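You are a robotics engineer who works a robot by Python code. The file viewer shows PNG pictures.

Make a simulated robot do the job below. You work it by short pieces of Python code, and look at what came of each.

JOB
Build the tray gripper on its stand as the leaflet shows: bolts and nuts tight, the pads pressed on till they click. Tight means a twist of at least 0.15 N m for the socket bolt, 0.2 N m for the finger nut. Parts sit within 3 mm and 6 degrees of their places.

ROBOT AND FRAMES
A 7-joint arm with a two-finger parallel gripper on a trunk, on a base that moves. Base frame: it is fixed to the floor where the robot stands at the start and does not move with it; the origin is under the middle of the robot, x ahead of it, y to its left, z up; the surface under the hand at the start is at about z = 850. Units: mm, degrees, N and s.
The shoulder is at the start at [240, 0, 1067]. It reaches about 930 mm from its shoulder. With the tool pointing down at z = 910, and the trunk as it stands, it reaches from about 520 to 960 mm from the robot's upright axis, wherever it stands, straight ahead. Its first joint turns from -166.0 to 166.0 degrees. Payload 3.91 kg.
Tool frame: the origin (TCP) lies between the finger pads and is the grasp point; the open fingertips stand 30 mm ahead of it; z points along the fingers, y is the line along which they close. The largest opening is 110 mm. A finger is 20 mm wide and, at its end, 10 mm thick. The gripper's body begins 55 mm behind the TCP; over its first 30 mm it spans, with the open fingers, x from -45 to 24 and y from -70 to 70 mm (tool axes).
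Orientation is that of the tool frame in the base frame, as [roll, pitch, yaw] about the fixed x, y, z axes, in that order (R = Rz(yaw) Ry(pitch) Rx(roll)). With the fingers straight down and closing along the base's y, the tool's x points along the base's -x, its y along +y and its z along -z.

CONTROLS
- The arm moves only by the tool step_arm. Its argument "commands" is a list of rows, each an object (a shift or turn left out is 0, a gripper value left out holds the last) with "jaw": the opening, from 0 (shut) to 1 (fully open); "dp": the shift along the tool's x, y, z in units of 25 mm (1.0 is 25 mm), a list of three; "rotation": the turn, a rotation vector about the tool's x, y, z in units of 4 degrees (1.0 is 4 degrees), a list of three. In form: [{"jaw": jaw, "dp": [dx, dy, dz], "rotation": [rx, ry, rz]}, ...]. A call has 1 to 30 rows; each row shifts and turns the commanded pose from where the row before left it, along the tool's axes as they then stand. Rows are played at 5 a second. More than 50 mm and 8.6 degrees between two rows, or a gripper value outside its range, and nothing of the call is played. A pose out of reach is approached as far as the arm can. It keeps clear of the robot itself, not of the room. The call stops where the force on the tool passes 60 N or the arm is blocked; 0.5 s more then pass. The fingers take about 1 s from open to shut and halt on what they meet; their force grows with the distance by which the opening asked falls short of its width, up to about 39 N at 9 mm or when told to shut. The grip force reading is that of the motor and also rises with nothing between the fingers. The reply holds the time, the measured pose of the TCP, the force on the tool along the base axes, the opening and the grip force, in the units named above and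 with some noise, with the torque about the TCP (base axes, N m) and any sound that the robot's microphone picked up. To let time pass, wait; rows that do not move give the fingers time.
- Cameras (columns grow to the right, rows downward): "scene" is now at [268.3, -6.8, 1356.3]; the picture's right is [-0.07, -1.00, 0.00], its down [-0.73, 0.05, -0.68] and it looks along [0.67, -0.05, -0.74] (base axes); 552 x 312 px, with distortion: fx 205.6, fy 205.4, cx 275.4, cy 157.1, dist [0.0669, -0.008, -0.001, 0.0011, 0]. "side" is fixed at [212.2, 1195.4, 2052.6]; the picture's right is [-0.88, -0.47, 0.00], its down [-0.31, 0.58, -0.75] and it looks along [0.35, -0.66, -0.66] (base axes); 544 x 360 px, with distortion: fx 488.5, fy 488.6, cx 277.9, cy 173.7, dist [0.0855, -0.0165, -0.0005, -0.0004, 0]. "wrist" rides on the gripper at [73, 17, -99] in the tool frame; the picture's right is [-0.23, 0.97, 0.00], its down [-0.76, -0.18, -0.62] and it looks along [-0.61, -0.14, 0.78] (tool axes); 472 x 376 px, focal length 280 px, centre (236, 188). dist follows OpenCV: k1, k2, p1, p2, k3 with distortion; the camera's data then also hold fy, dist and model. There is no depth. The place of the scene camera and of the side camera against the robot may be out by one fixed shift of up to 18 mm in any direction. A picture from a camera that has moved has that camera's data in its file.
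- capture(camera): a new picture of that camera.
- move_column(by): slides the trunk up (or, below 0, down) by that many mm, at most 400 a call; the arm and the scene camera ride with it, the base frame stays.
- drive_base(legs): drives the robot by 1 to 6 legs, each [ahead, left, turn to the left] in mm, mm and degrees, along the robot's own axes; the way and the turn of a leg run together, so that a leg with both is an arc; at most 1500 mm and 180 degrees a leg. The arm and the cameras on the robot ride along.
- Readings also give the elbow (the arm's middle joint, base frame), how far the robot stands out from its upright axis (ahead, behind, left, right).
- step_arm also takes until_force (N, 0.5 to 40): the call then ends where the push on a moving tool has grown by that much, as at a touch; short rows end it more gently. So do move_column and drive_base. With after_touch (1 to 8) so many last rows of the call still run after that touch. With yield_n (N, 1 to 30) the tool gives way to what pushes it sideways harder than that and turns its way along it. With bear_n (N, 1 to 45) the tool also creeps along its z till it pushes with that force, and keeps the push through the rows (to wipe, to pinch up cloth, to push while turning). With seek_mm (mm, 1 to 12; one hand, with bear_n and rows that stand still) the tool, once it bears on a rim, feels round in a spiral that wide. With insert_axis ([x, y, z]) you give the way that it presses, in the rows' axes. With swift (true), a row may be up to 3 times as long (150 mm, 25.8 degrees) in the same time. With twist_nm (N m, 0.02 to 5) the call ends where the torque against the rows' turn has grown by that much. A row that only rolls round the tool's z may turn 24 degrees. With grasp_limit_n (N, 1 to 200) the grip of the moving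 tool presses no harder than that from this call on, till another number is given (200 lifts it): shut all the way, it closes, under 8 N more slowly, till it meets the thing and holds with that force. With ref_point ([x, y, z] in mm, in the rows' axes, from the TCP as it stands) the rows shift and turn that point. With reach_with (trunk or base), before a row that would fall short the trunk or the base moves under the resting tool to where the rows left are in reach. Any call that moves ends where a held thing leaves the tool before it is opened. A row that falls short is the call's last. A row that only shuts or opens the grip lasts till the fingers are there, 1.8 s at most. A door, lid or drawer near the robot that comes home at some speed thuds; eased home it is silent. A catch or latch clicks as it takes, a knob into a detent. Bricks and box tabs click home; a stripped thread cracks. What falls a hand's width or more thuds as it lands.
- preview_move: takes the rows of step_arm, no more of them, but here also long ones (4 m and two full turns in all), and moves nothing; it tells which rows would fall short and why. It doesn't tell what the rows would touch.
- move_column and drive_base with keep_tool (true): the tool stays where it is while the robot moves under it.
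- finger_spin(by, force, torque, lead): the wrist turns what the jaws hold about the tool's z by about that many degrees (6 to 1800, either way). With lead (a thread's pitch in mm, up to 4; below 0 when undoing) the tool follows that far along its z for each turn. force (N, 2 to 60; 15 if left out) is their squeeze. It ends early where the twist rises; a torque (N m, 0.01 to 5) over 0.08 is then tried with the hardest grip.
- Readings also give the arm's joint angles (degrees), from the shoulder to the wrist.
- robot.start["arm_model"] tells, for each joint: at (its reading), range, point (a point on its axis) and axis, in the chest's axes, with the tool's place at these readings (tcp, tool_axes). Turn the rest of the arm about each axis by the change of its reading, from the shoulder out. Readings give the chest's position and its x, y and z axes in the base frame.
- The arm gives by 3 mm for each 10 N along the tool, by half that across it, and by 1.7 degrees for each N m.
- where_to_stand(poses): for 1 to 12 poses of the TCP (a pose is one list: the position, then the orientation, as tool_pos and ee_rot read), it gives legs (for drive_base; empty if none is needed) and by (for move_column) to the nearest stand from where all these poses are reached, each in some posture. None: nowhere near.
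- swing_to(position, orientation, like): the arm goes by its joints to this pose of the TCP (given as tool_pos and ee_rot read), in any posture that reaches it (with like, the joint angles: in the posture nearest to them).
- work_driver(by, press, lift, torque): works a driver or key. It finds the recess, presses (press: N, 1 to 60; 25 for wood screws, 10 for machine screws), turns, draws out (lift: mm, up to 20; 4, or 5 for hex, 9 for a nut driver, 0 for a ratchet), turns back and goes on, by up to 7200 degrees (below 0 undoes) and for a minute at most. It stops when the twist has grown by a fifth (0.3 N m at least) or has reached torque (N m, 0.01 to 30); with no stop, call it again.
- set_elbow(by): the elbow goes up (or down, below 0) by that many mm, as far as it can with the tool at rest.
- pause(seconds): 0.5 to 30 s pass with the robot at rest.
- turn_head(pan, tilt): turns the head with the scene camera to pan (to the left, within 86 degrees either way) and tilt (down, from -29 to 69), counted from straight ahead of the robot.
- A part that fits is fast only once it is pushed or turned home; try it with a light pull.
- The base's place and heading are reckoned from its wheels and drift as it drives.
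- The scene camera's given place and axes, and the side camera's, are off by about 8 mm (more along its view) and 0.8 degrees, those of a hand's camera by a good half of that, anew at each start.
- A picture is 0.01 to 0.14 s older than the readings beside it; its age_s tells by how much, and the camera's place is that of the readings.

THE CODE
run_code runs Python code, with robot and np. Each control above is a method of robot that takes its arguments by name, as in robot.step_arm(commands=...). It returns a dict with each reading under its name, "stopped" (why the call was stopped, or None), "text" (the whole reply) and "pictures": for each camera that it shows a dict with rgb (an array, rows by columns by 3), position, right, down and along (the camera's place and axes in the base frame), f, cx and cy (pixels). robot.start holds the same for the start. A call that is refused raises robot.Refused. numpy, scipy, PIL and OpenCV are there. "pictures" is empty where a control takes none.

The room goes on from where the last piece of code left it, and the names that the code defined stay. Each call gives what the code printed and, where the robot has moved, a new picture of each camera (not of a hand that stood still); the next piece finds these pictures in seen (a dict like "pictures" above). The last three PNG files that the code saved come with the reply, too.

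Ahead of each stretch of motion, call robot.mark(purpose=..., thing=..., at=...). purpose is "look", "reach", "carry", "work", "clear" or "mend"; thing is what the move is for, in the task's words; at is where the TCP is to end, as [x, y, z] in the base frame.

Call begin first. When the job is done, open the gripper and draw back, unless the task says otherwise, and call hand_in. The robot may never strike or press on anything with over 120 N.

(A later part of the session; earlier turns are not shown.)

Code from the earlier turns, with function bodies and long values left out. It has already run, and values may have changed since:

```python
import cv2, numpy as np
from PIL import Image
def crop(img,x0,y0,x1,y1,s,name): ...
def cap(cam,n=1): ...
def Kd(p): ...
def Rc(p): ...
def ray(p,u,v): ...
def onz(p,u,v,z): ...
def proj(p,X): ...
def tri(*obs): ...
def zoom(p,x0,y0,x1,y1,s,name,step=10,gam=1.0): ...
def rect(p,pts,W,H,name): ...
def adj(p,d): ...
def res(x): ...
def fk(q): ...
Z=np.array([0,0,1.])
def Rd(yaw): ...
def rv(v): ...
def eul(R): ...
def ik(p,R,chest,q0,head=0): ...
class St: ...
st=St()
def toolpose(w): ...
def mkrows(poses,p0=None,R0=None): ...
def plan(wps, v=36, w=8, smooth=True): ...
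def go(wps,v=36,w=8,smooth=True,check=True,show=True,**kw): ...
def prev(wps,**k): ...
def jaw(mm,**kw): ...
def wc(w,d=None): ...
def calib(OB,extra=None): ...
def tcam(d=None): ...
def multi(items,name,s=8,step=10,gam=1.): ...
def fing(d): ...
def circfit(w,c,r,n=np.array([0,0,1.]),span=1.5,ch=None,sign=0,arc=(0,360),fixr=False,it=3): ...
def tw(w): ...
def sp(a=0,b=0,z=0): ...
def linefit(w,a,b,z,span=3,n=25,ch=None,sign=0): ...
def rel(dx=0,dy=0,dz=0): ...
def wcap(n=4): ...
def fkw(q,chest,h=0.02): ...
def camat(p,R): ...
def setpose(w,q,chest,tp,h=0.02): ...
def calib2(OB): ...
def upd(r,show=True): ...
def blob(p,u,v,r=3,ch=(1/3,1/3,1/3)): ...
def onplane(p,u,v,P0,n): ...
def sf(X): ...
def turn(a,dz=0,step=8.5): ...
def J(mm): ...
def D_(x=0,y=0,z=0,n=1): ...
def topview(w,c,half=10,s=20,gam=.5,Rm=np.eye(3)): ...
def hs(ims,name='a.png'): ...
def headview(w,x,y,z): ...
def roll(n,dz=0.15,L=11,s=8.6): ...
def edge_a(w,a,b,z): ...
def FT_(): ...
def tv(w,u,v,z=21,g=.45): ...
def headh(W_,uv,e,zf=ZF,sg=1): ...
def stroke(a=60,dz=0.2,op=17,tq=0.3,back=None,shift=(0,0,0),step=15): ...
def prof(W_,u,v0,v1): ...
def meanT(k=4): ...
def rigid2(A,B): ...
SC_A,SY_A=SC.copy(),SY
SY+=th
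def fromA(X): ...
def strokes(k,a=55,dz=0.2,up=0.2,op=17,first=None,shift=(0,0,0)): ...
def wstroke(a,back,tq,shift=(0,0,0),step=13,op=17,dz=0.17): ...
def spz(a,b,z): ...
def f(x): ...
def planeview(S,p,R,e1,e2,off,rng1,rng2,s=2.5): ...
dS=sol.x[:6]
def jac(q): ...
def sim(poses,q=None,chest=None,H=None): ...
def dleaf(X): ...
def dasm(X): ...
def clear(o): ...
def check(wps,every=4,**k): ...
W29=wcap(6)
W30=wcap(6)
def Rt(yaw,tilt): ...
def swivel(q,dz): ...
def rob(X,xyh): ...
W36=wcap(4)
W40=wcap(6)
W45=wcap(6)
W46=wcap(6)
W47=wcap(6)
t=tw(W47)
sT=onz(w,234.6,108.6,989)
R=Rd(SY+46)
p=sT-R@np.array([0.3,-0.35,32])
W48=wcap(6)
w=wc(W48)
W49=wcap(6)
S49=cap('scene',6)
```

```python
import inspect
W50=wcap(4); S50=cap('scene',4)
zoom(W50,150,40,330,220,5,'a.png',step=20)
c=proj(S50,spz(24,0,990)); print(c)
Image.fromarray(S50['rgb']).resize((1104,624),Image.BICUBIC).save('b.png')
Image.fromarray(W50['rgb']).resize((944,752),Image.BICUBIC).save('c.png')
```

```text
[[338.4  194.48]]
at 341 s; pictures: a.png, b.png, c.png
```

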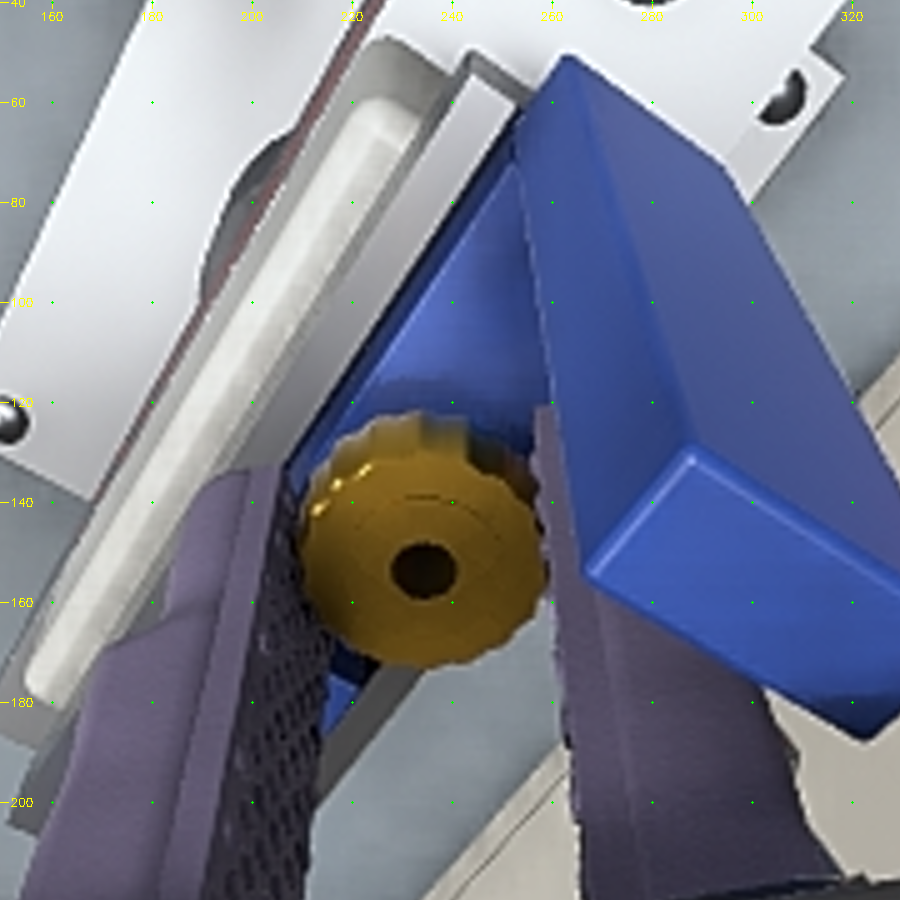

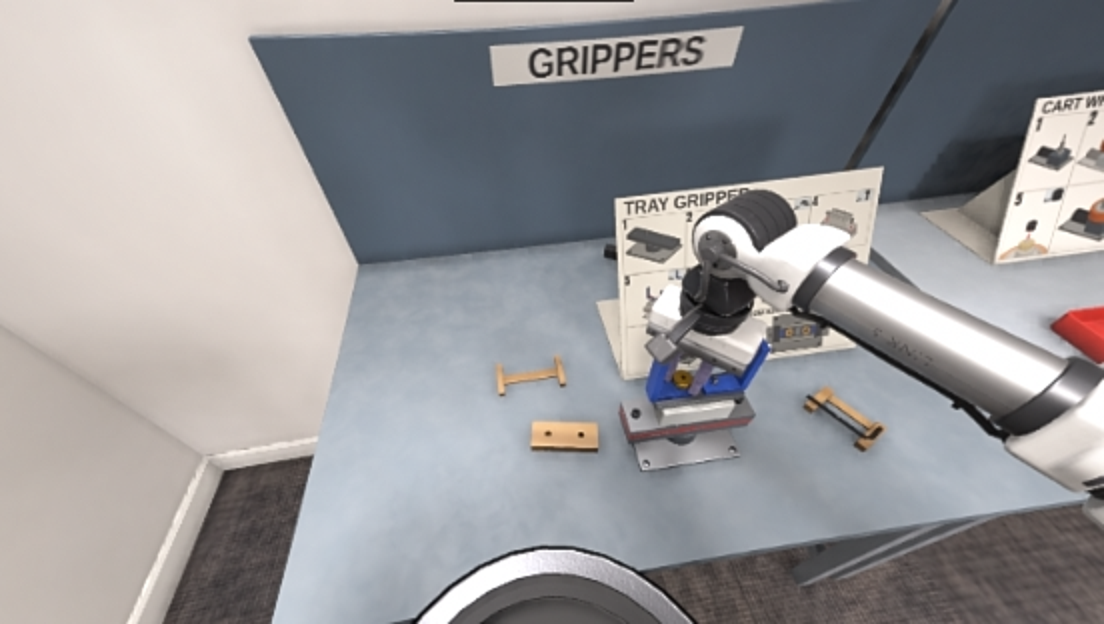

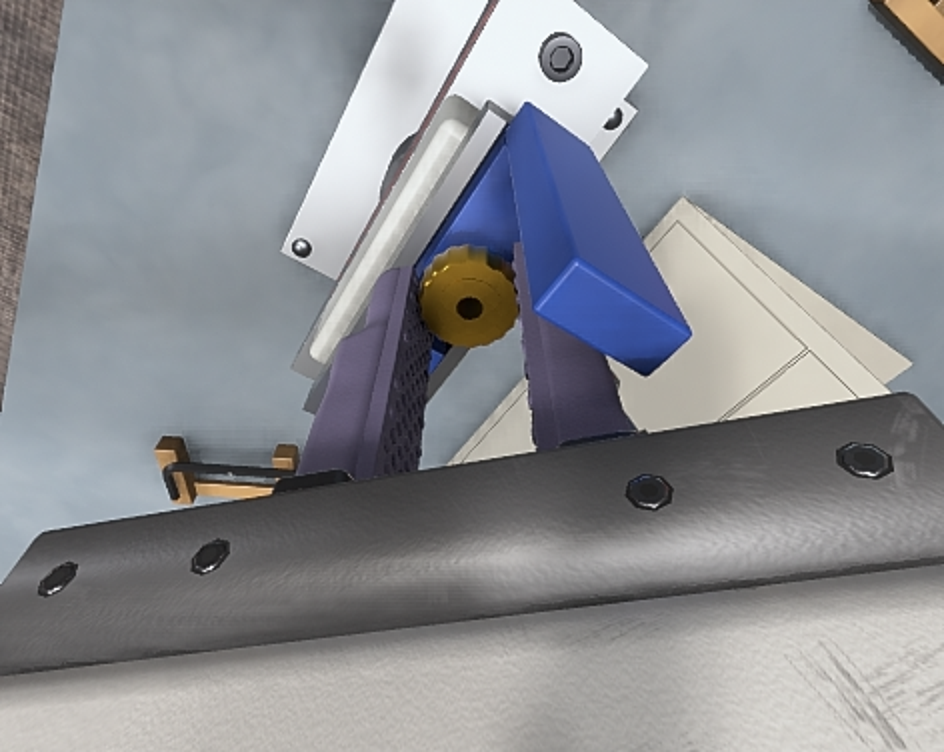

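```python
robot.mark(purpose='work',thing='left finger nut',at=[float(x) for x in st.p])
r=upd(robot.step_arm(commands=[{}]*2+turn(92,0,step=8.5),bear_n=6,twist_nm=0.3))
print(sf(st.p),FT_())
W51=wcap(4); zoom(W51,150,40,330,220,5,'a.png',step=20)
```

```text
t 344.1 p [ 695.81  202.   1013.87] e [-179.87   -0.06   27.83] F [-1.7, -1.9, 4.9] T [0.02, 0.04, 0.0] w 25.0 g 39.1 stop None
   q [97.8, 104.9, -87.7, 129.9, -76.9, 82.2, -17.4] elb [339.8, 169.5, 1256.9] chest [381.4, 528.0, 1166.0]
[  23.1    -0.33 1013.87] [-2.4  0.9 -4.9]
at 344 s; pictures: scene, wrist, side, a.png
```

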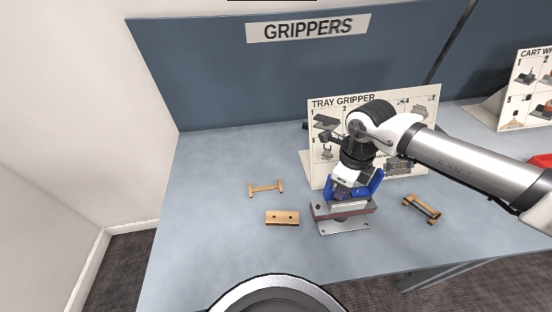

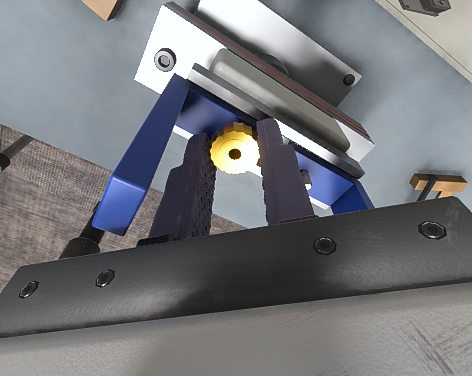

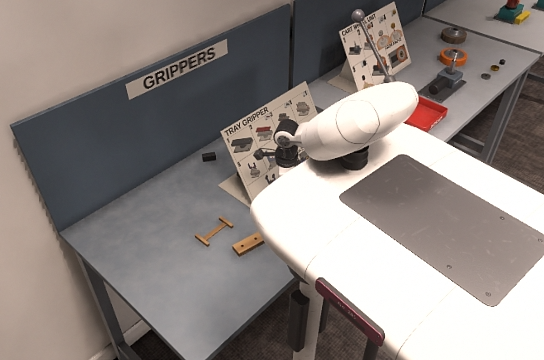

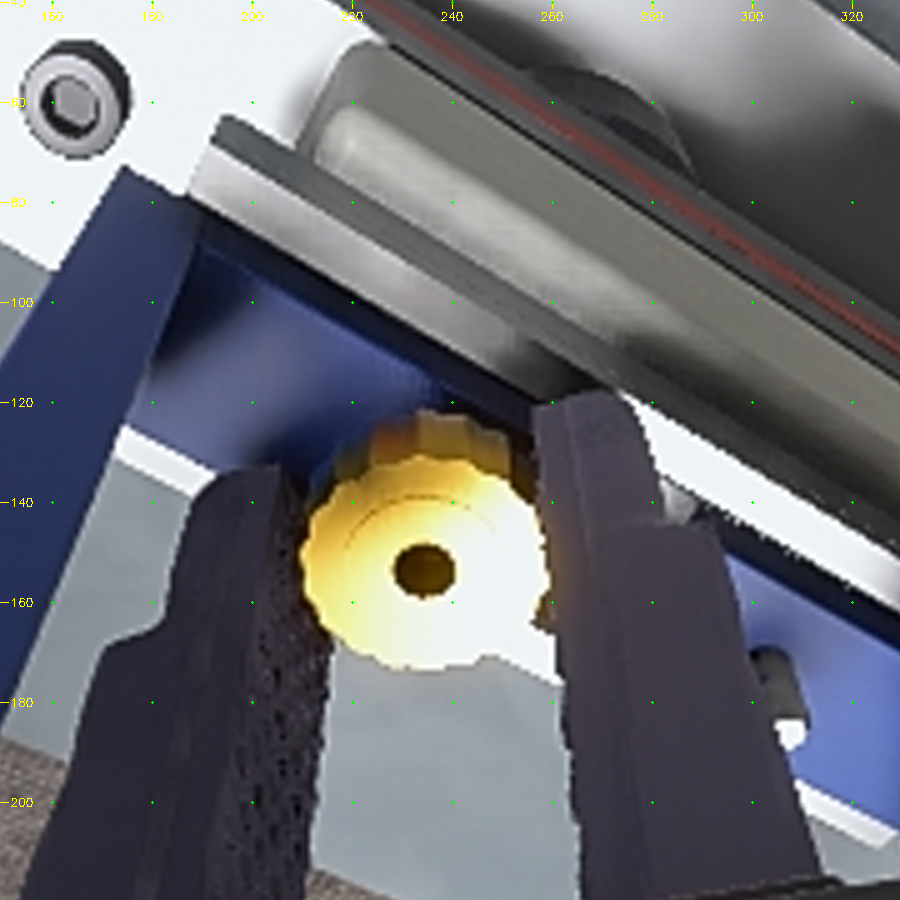

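```python
ref=[0,0,26]
def nstroke(a=96,back=96,tq=0.15,shift=(0,0,0),step=14,op=30,cl=22,dz=0.4,up=0.15):
    b=turn(-back,-up,step=20); b[len(b)//2]['dp']=list(np.array(b[len(b)//2]['dp'])+np.array(shift)/25)
    r0=robot.step_arm(commands=J(op)+b+J(cl),ref_point=ref,swift=True)
    if r0['stopped']: upd(r0); return True
    r=upd(robot.step_arm(commands=turn(a,dz,step=step),ref_point=ref,swift=step>8.6,twist_nm=tq),False)
    print(r['t'],'yaw',eul(st.R)[2].round(1),'p',sf(st.p).round(1),'F0',r0['contact_force'],'F',FT_(),'T',r['ft_torque'],'w',r['width'],r['grip_force'],r['stopped'])
    return r['stopped'] or r['ft_torque'][2]>0.09 or np.linalg.norm(r['contact_force'])>8
for i in range(3):
    if nstroke(back=94 if i==0 else 96,dz=0.6,up=0.35): break
W52=wcap(4); zoom(W52,150,40,330,220,5,'a.png',step=20)
```

```text
348.2 yaw 26.0 p [  24.2    0.3 1011.2] F0 [-1.5, -1.6, 0.4] F [ 0.8  0.5 -2.8] T [-0.02, 0.02, 0.02] w 25.3 12.6 None
352.4 yaw 25.8 p [  24.2    0.5 1010.2] F0 [-1.2, -0.1, 1.2] F [ 0.2  1.1 -3. ] T [0.01, 0.02, 0.01] w 24.9 10.3 None
356.5 yaw 26.3 p [  24.4    0.4 1008.8] F0 [-0.2, -0.4, 0.0] F [ 2.4  2.6 -0.3] T [0.0, -0.02, 0.02] w 24.8 11.2 None
at 356 s; pictures: scene, wrist, side, a.png
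```

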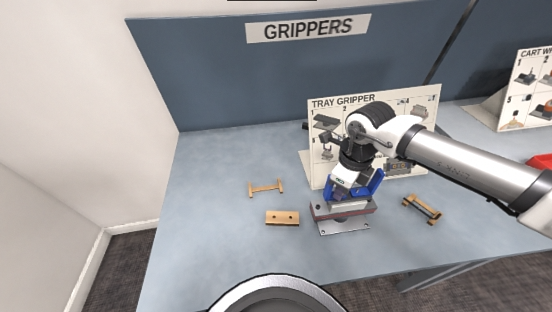

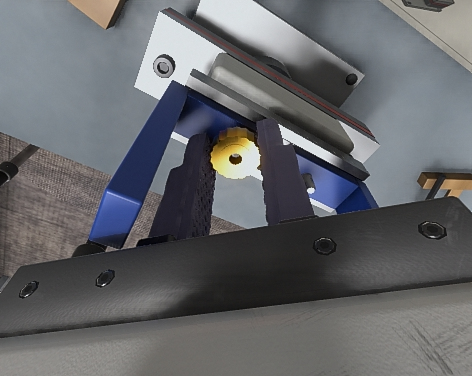

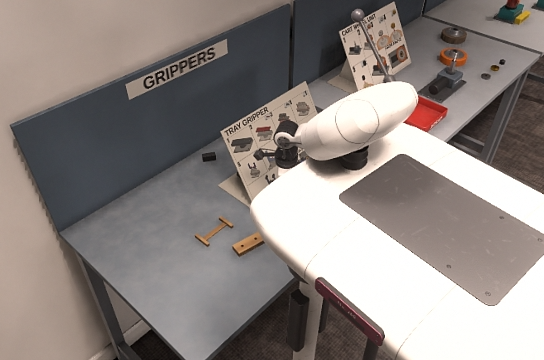

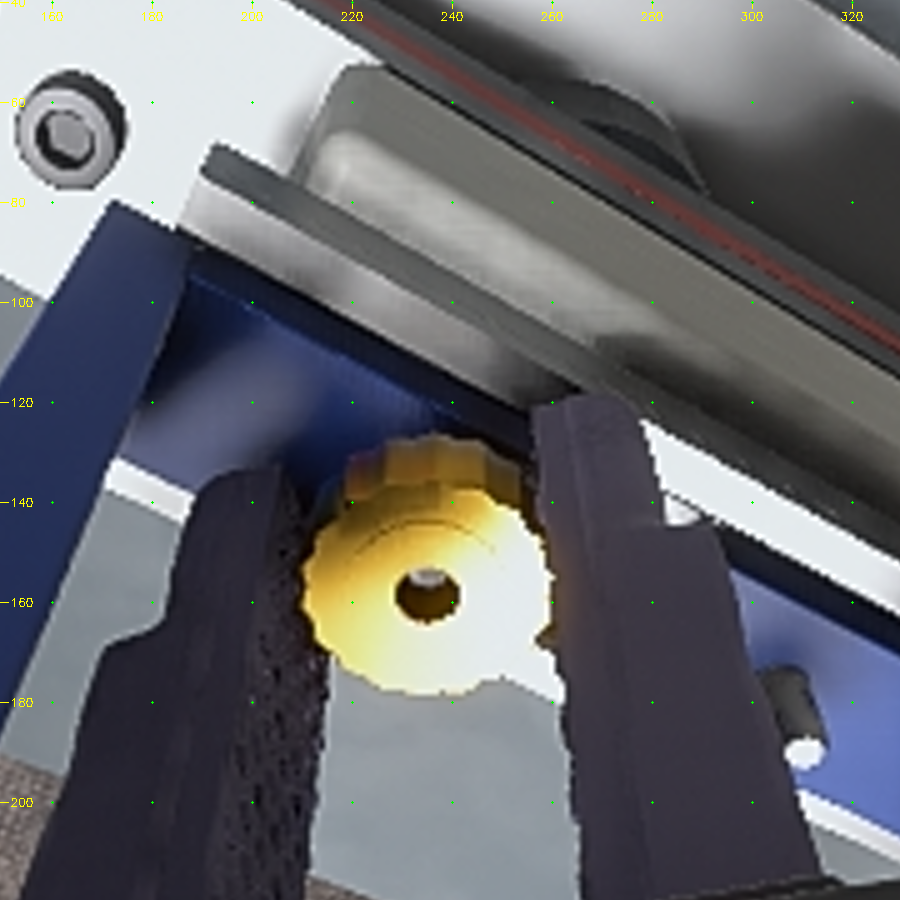

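```python
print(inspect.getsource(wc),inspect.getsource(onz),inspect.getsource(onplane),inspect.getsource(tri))
def ray(c,px):
    a=onz(c,px,900.); b=onz(c,px,1000.); return np.ravel(a),np.ravel(b)
for W,hole,rs in [(W51,(234.5,153.6),(307.5,186.3)),(W52,(235,158.5),(310.5,190))]:
    c=wc(W)
    print('right stud',sf(onz(c,rs,989.5)).round(2))
    for z in [990,992,994,996]: print(z,sf(onz(c,hole,z)).round(2))
c=wc(W52)
print(proj(c,spz(24.3,.8,989.5)),proj(wc(W51),spz(24.3,.8,989.5)))
multi([(W51,215,135,255,175),(W52,215,135,255,175)],'a.png',12,1)
```

```text
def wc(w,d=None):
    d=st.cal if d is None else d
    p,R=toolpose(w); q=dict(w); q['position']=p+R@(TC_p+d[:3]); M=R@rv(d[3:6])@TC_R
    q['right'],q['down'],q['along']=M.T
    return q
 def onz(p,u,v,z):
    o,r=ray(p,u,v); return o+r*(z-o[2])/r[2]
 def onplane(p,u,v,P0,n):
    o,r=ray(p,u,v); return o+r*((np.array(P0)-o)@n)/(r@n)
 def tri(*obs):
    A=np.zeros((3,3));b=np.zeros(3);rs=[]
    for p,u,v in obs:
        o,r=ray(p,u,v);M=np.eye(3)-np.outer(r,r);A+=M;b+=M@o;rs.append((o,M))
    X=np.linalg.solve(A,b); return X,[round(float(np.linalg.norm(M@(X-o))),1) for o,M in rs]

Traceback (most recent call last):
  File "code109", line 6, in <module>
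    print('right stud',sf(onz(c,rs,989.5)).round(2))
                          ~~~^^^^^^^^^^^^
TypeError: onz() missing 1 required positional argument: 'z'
at 356 s; pictures: none, as the robot has not moved
```

```python
import linecache,ast
def findsrc(name):
    out=[]
    for k in list(linecache.cache):
        if k.startswith('code'):
            src=''.join(linecache.cache[k][2])
            try: t=ast.parse(src)
            except: continue
            for nd in t.body:
                if isinstance(nd,ast.FunctionDef) and nd.name==name: out.append((k,ast.get_source_segment(src,nd)))
    return out
o=findsrc('ray')
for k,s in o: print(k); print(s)
exec([s for k,s in o if 'onz' not in s][-1])
for W,hole,rs in [(W51,(234.5,153.6),(307.5,186.3)),(W52,(235,158.5),(310.5,190))]:
    c=wc(W)
    print('right stud',sf(onz(c,*rs,989.5)).round(2))
    for z in [990,992,994,996]: print(z,sf(onz(c,*hole,z)).round(2))
c=wc(W52)
print(proj(c,spz(24.3,.8,989.5)),proj(wc(W51),spz(24.3,.8,989.5)))
multi([(W51,215,135,255,175),(W52,215,135,255,175)],'a.png',12,1)
```

```text
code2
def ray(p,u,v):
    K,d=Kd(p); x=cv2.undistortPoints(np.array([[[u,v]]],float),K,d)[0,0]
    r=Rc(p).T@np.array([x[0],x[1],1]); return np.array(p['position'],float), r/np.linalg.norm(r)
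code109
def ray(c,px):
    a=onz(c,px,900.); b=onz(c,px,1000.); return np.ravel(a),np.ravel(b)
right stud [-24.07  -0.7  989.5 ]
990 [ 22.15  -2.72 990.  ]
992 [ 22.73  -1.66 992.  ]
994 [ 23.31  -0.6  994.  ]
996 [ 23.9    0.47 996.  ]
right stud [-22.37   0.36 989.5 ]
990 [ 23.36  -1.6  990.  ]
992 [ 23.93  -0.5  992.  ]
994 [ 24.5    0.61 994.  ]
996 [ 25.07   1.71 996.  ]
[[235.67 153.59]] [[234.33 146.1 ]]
at 356 s; pictures: a.png
```

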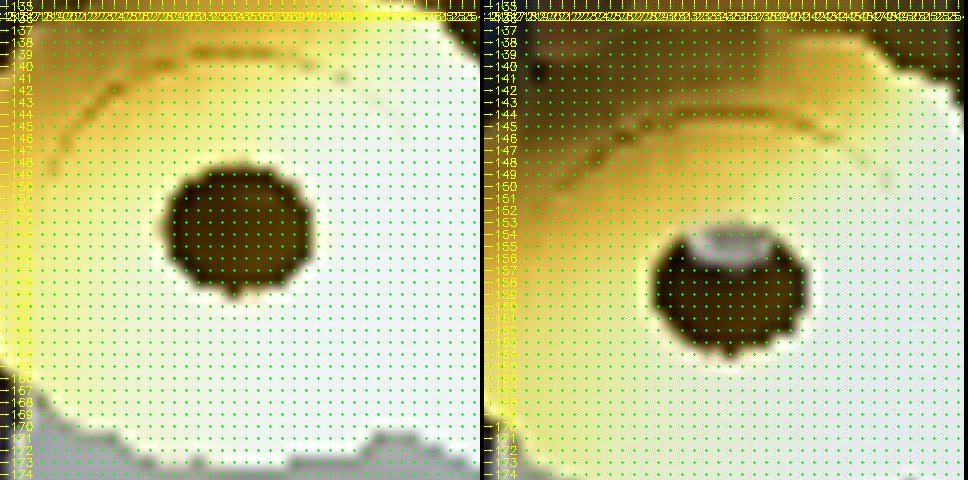

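```python
def nstrokes(k,ab,zt=1010.5,a=96,op=30,cl=22,dz=0.3,mid=None):
    mid=SY if mid is None else mid
    sh=(spz(ab[0],ab[1],zt)-st.p)@st.R; sh[:2]*=0.5
    first=mid+a/2-eul(st.R)[2]; rows=[]
    for i in range(k):
        b=turn(-(first if i==0 else a),-dz,step=20.5)
        if i==0: b[0]['dp']=list(np.array(b[0]['dp'])+sh/25)
        rows+=J(op)+b+J(cl)+turn(a,dz,step=16.5)
    r=upd(robot.step_arm(commands=rows,swift=True),False); st.jaw=cl
    print(r['t'],'e',eul(st.R).round(1),'p',sf(st.p).round(1),'F',FT_(),'T',r['ft_torque'],'w',r['width'],r['grip_force'],r['stopped'],[l for l in r['text'].split('\n') if 'sound' in l or 'hear' in l])
    return r['ft_torque'][2]>0.08 or r['stopped'] or np.linalg.norm(r['contact_force'])>8
for i in range(2):
    if nstrokes(2,(24.0,0.4),1010.8): break
W53=wcap(4); zoom(W53,150,40,330,220,5,'a.png',step=20)
```

```text
363.2 e [-179.9   -0.3   26. ] p [  24.4    0.9 1011.5] F [ 0.2 -0.8 -0.5] T [0.0, 0.03, 0.01] w 25.3 12.6 None []
370.0 e [-179.7   -0.2   26.2] p [  24.     1.2 1011.4] F [-0.4 -0.3  0. ] T [0.02, 0.0, 0.04] w 25.2 10.9 None []
at 370 s; pictures: scene, wrist, side, a.png
```

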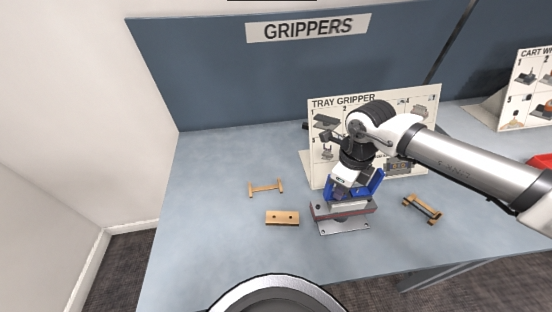

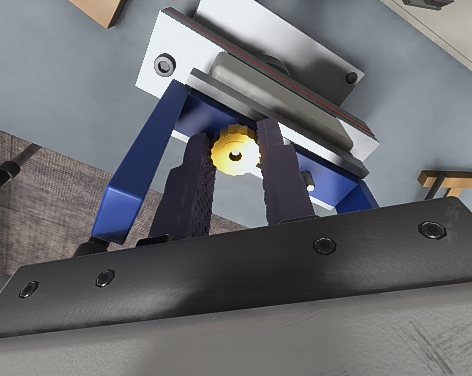

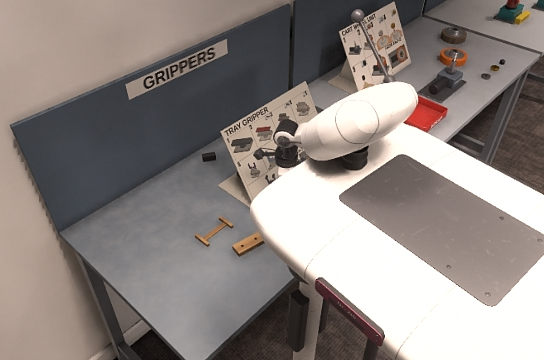

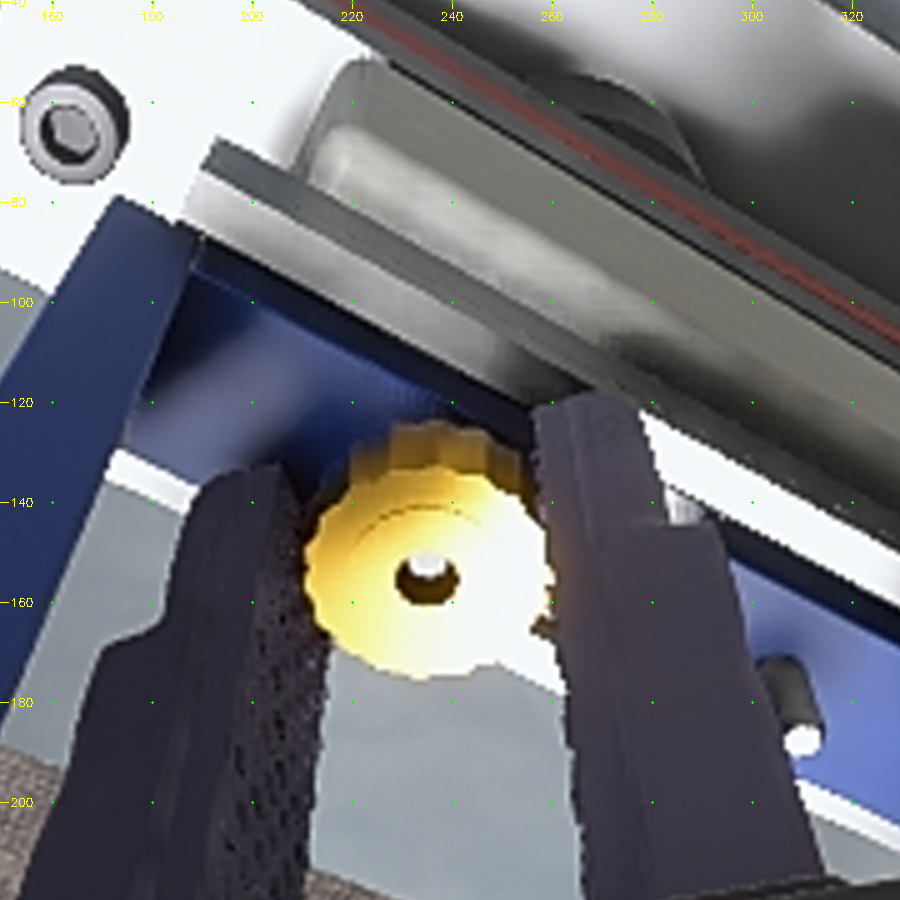

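```python
for i in range(4):
    if nstrokes(2,(24.0,0.6),1010.6): break
W54=wcap(4); zoom(W54,150,40,330,220,5,'a.png',step=20)
```

```text
376.8 e [-179.9   -0.1   25.9] p [  24.8    1.4 1008.6] F [ 3.5  1.3 -0.7] T [-0.03, -0.12, 0.01] w 24.6 11.6 None []
383.8 e [-179.8   -0.3   26.6] p [  25.3    1.5 1011.3] F [4.  0.8 0.2] T [-0.06, -0.16, 0.0] w 25.5 12.6 None []
390.3 e [-179.7   -0.3   26. ] p [  24.5    0.6 1010.5] F [ 2.9 -0.6  0.1] T [-0.07, -0.11, 0.05] w 25.2 10.8 None []
396.9 e [-179.7   -0.3   26.3] p [  24.3    0.7 1010.8] F [4.2 0.4 0. ] T [-0.06, -0.13, 0.04] w 25.3 11.7 None []
at 397 s; pictures: scene, wrist, side, a.png
```

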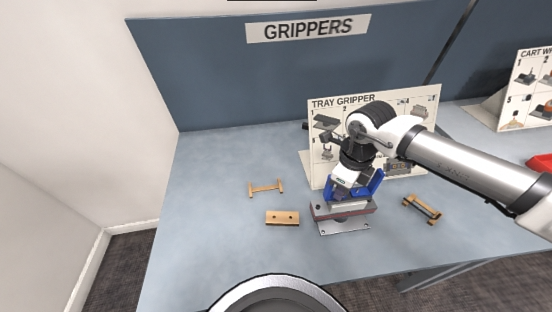

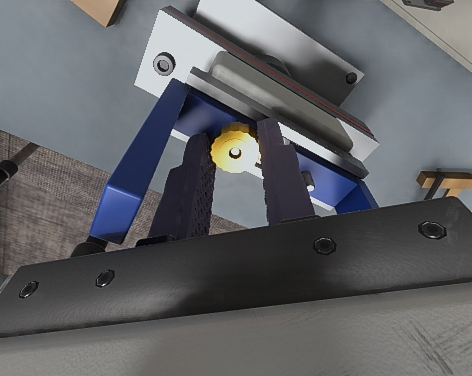

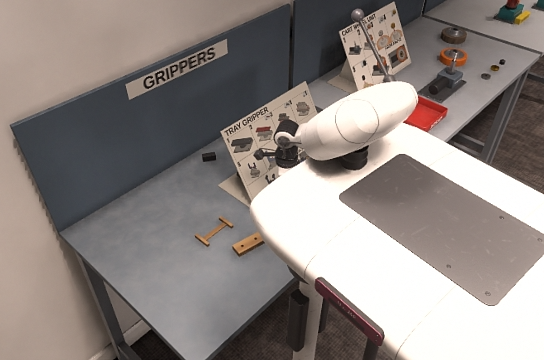

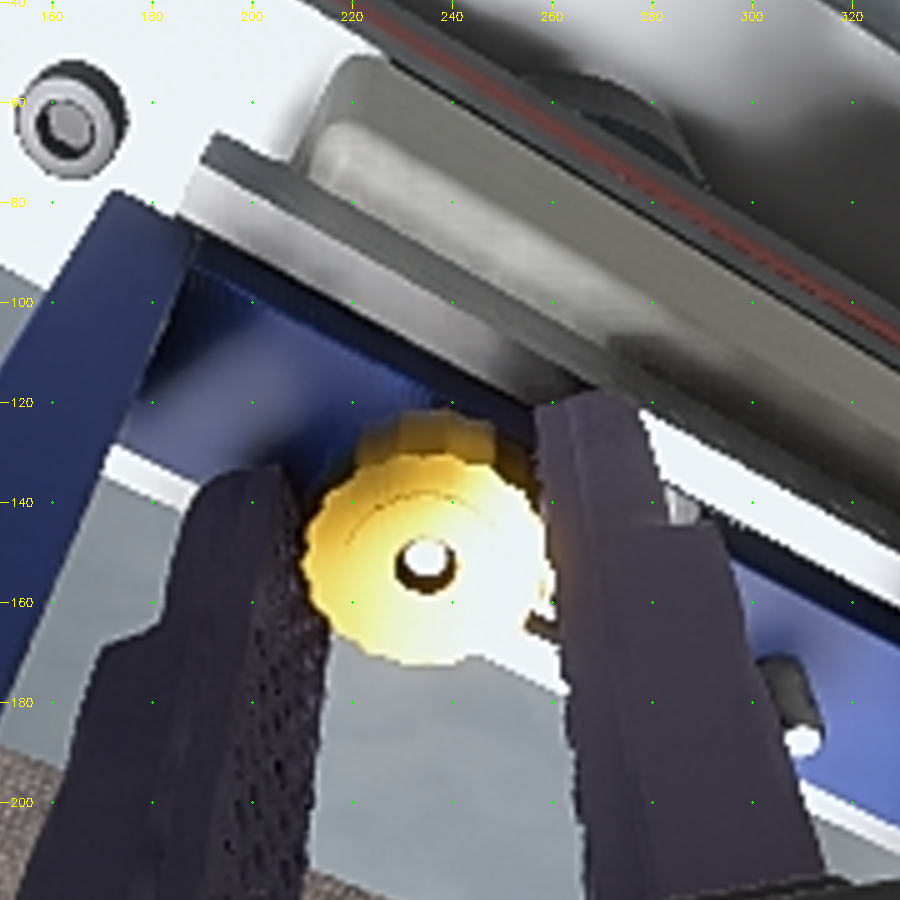

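```python
for i in range(4):
    if nstrokes(1,(25.1,0.0),1010.6,cl=21.5): break
W55=wcap(4); zoom(W55,150,40,330,220,5,'a.png',step=20)
```

```text
400.4 e [-179.9   -0.4   25.8] p [  23.6   -0.4 1010.3] F [ 0.6  2.9 -0.2] T [0.03, -0.01, 0.07] w 25.3 15.8 None []
404.3 e [-179.8   -0.    26.2] p [  24.3    0.4 1010.3] F [ 1.   3.6 -0.5] T [-0.01, 0.0, 0.06] w 25.2 15.0 None []
408.1 e [179.9  -0.3  26.2] p [  23.9    0.2 1010.6] F [ 1.4  1.6 -0.8] T [-0.12, -0.12, 0.05] w 25.1 15.5 None []
411.9 e [179.8  -0.2  26. ] p [  25.     0.2 1010.5] F [1.3 3.4 0.1] T [-0.08, -0.04, 0.13] w 25.2 16.3 None []
at 412 s; pictures: scene, wrist, side, a.png
```

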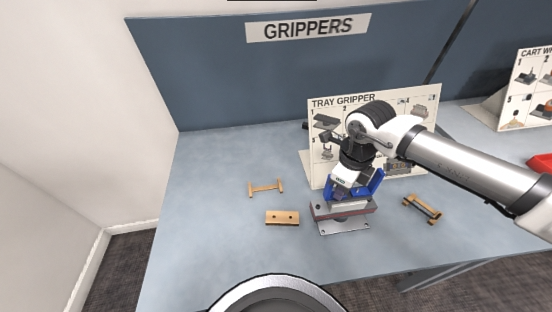

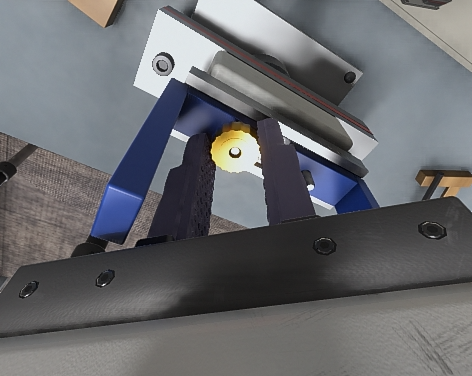

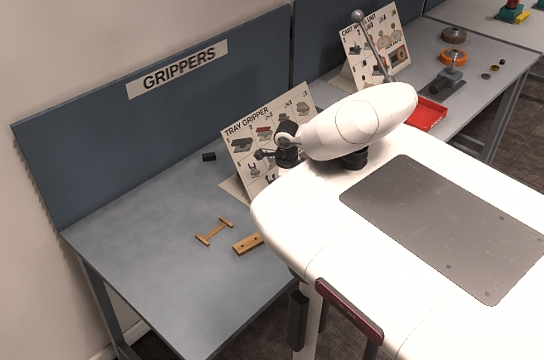

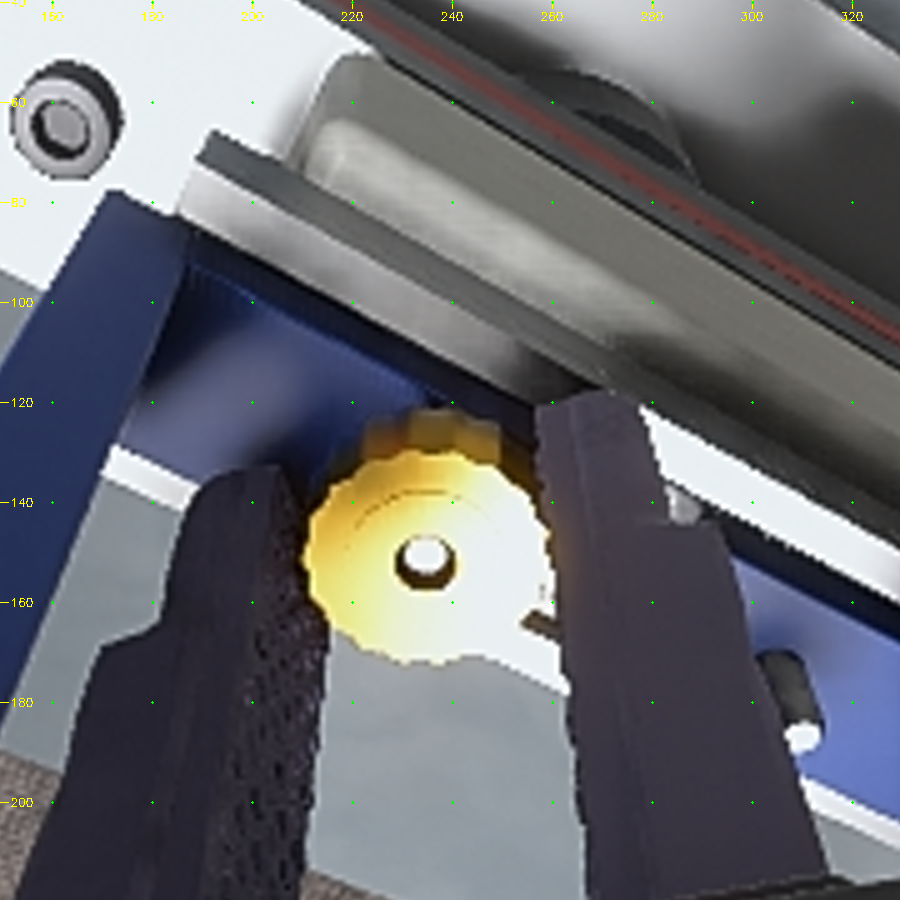

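```python
def ntight(ab,zt=1010.6,a=90,tq=0.3,step=5,mid=None,start=46):
    mid=SY if mid is None else mid
    sh=(spz(ab[0],ab[1],zt)-st.p)@st.R; sh[:2]*=0.5
    b=turn(-(mid+start-eul(st.R)[2]),0,step=20.5); b[0]['dp']=list(sh/25)
    r0=robot.step_arm(commands=J(30)+b+J(0),swift=True); print(r0['contact_force'],r0['ft_torque'],r0['width'],r0['grip_force'])
    r=upd(robot.step_arm(commands=turn(a,0.1,step=step),twist_nm=tq)); st.jaw=0; print(sf(st.p),FT_())
ntight((24.9,0.6))
```

```text
[1.5, 0.5, 1.1] [0.06, 0.04, 0.06] 24.8 38.9
t 416.7 p [ 696.84  206.49 1010.29] e [179.89  -0.37  97.73] F [1.0, 0.0, 0.8] T [0.04, -0.12, -0.13] w 24.3 g 38.9 stop stopped in row 5: the torque grew by the amount asked; the commanded pose is now the measured one
   q [97.3, 97.7, -84.6, 130.3, -80.3, 88.9, -85.5] elb [336.8, 162.4, 1218.7] chest [382.5, 529.7, 1163.3]
[  27.71   -0.57 1010.29] [-0.1  1.  -0.8]
at 417 s; pictures: scene, wrist, side
```

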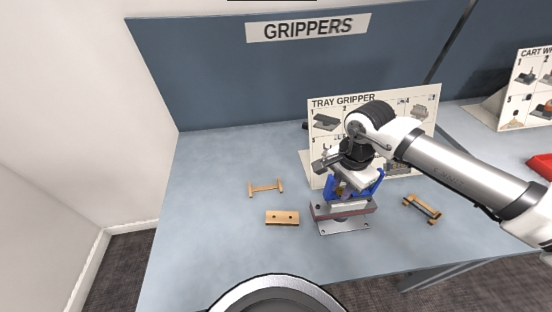

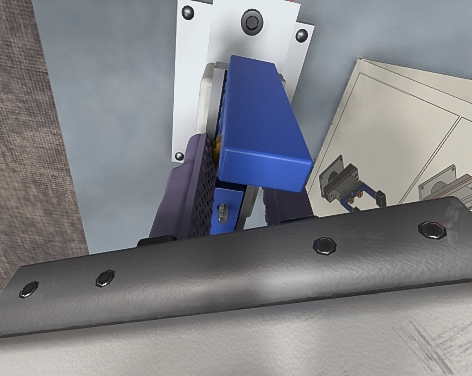

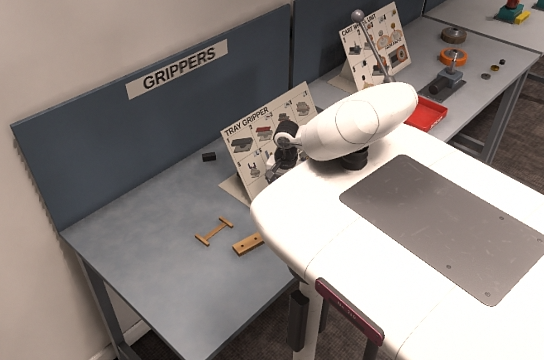

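```python
r=upd(robot.step_arm(commands=turn(5,0,step=1.7)+[{}]*3)); print(sf(st.p),FT_()); print(r['text'])
```

```text
t 418.0 p [ 696.78  206.36 1010.09] e [179.81  -0.47  93.91] F [4.4, 0.4, 0.5] T [0.06, -0.1, 0.37] w 24.2 g 38.7 stop None
   q [97.4, 98.0, -84.7, 130.3, -80.1, 88.6, -81.8] elb [336.5, 161.5, 1216.9] chest [382.8, 529.9, 1163.2] mean force: [3.13, 1.39, 0.11]
[  27.56   -0.59 1010.09] [ 0.1  4.4 -0.5]
t: 418.0
tool_pos: [696.7, 205.8, 1010.6]
ee_rot: [179.8, -0.5, 93.9]
contact_force: [4.4, 0.4, 0.5]
mean force: [3.13, 1.39, 0.11]
ft_torque: [0.06, -0.1, 0.37]
width: 24.2
grip_force: 38.7
joint angles: [97.4, 98.0, -84.7, 130.3, -80.1, 88.6, -81.8]
elbow: [336.5, 161.5, 1216.9]
joints allow a turn about the tool's z of: [160.0, -90.0]
trunk travel left (down, up): [-679.0, 3.0]
robot x, y, heading: [252.5, 580.4, -21.2]
stands out: [610.0, 340.0, 340.0, 428.0]
chest position: [382.8, 529.9, 1163.2]
chest axes: [[0.9329, -0.36, -0.0003], [0.36, 0.9329, -0.0002], [0.0003, 0.0001, 1.0]]
head pan, tilt: [-3.9, 47.4]
at 418 s; pictures: scene, wrist, side
```

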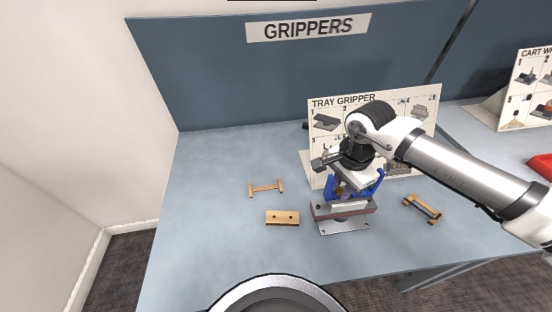

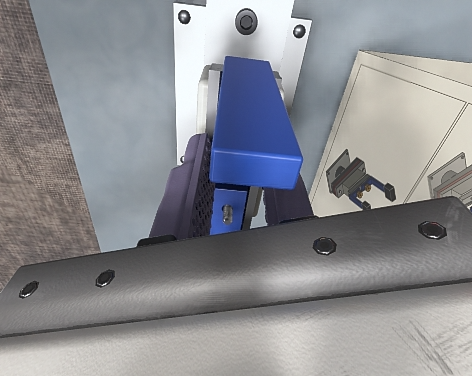

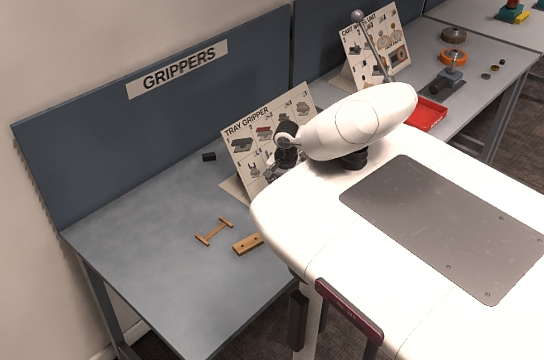

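```python
W56=wcap(4)
for nm in ['sim','clear','plan','ik','fk','swivel','Rd','Rt','rigid2','prev','mkrows','adj','tw','tcam']:
    print(findsrc(nm)[-1][1] if findsrc(nm) else nm+' ?')
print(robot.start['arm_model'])
```

```text
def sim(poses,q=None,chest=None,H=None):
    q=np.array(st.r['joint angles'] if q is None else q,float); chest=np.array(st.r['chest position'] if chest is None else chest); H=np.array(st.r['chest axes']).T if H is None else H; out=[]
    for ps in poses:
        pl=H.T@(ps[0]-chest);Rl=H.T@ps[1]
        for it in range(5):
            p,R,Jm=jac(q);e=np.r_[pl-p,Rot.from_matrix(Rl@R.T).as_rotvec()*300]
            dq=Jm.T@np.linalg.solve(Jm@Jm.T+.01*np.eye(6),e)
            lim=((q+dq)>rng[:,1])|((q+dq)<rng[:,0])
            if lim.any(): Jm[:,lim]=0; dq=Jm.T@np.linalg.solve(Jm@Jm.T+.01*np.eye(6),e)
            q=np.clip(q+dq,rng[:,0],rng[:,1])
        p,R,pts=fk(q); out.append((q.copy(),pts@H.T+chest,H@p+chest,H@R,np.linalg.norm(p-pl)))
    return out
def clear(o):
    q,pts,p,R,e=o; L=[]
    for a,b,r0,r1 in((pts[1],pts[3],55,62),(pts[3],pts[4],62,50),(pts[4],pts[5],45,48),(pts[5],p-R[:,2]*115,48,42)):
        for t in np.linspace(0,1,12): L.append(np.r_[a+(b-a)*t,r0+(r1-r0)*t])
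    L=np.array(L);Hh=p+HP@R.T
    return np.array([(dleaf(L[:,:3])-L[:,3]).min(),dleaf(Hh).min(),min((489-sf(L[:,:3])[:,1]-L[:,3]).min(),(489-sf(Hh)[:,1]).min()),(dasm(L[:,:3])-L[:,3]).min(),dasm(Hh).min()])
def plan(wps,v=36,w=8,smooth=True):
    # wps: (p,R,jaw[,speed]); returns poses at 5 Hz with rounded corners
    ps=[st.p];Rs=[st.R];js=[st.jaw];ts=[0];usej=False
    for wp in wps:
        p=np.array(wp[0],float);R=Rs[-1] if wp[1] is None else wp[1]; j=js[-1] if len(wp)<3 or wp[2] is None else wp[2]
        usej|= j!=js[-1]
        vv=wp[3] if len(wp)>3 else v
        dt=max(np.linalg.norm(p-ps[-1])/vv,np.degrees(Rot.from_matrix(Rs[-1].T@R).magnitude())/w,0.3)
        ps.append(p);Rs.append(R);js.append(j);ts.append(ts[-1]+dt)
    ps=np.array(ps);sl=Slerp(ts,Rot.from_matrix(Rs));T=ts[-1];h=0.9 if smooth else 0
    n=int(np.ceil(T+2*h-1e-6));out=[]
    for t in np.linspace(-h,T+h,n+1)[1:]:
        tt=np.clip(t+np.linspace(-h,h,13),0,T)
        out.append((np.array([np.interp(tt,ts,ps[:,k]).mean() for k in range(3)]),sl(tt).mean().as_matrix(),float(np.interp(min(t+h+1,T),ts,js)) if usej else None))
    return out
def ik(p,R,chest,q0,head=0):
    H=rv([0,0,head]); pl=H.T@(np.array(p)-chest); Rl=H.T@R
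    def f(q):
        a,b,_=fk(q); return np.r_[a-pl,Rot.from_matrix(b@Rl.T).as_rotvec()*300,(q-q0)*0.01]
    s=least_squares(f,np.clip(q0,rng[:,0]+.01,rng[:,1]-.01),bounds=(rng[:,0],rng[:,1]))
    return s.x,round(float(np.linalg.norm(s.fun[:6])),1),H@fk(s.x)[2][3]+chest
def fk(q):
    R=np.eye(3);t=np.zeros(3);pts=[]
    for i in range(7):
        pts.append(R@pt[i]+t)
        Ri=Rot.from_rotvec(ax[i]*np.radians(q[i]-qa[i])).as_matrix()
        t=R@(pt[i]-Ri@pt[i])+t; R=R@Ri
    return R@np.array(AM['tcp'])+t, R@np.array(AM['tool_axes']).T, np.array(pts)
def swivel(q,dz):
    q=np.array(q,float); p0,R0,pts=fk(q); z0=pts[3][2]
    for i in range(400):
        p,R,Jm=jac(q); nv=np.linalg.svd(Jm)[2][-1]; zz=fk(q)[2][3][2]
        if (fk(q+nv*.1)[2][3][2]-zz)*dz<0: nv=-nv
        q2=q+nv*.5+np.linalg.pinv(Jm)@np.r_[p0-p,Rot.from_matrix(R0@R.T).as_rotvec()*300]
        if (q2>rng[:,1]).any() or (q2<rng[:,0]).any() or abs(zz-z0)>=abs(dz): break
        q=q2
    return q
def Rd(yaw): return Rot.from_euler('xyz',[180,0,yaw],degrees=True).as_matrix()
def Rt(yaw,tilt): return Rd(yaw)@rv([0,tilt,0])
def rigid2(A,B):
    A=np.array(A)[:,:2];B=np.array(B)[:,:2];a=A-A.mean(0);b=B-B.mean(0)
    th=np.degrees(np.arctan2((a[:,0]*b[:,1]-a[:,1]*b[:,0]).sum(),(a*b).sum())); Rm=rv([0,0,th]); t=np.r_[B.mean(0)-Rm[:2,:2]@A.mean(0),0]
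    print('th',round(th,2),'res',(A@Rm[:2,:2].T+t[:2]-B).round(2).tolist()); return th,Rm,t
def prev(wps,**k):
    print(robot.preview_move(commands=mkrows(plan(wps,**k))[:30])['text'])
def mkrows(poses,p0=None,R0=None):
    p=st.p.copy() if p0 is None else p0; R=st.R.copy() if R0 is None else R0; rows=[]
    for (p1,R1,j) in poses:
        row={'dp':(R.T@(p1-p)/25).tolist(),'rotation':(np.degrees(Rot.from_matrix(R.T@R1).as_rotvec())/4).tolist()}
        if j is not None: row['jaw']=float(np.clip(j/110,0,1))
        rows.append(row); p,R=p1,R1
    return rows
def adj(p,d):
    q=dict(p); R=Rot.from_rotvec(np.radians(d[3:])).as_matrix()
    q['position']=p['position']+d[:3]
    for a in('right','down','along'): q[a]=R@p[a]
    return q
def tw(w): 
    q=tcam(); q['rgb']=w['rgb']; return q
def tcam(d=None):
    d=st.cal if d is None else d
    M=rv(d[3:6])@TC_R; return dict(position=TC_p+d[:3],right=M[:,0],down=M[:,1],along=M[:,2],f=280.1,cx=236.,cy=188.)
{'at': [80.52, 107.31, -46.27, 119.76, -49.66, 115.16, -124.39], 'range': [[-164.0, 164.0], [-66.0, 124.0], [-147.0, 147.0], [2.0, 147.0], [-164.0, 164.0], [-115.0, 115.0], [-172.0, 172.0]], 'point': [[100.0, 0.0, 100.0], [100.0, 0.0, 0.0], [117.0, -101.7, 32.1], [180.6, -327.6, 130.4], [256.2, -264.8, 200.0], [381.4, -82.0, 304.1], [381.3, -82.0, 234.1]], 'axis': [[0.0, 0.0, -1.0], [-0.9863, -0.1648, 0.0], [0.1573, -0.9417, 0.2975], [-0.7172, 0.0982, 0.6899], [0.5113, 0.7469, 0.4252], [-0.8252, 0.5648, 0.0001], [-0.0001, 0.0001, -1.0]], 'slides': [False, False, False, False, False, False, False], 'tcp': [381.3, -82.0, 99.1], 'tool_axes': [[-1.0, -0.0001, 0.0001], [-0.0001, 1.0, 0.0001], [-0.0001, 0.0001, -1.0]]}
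at 418 s; pictures: none, as the robot has not moved
```

```python
print('start axis',sf(fromA([0,0,0])),'shoulder',sf(fromA([240,0,1067])),'SY_A',SY_A)
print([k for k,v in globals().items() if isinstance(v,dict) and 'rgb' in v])
print(findsrc('dleaf')[-1][1]); print(findsrc('dasm')[-1][1]); print(dS)
s0=robot.start['pictures']['scene']; d0=robot.start['pictures']['side']
Image.fromarray(s0['rgb']).resize((1656,936),Image.BICUBIC).save('a.png')
Image.fromarray(d0['rgb']).resize((1632,1080),Image.BICUBIC).save('b.png')
S56=cap('scene',4); zoom(S56,300,60,552,312,4,'c.png',step=20)
```

```text
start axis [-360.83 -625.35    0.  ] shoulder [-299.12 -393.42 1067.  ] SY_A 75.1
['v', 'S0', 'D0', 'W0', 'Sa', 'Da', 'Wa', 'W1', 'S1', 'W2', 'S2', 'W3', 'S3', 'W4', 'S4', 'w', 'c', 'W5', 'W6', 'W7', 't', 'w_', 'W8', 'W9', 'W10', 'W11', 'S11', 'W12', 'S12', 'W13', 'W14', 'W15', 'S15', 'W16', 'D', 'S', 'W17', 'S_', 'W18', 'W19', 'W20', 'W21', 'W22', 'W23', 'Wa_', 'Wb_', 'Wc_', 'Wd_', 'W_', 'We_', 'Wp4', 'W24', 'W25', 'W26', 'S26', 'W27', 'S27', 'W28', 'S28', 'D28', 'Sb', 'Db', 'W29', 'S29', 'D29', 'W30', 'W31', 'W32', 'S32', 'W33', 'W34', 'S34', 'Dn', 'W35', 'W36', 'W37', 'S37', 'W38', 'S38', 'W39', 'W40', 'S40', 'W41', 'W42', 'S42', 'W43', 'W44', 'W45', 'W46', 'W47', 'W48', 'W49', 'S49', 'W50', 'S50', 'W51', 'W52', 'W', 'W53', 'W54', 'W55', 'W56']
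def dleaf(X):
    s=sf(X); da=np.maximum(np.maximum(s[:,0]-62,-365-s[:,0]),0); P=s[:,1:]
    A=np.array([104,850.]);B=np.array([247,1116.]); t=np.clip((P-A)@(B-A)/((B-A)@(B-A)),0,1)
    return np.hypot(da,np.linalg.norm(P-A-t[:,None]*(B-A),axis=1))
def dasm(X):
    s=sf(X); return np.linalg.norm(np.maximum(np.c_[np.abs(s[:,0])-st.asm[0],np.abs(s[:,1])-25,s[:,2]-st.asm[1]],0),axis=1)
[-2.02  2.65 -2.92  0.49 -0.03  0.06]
at 418 s; pictures: a.png, b.png, c.png
```

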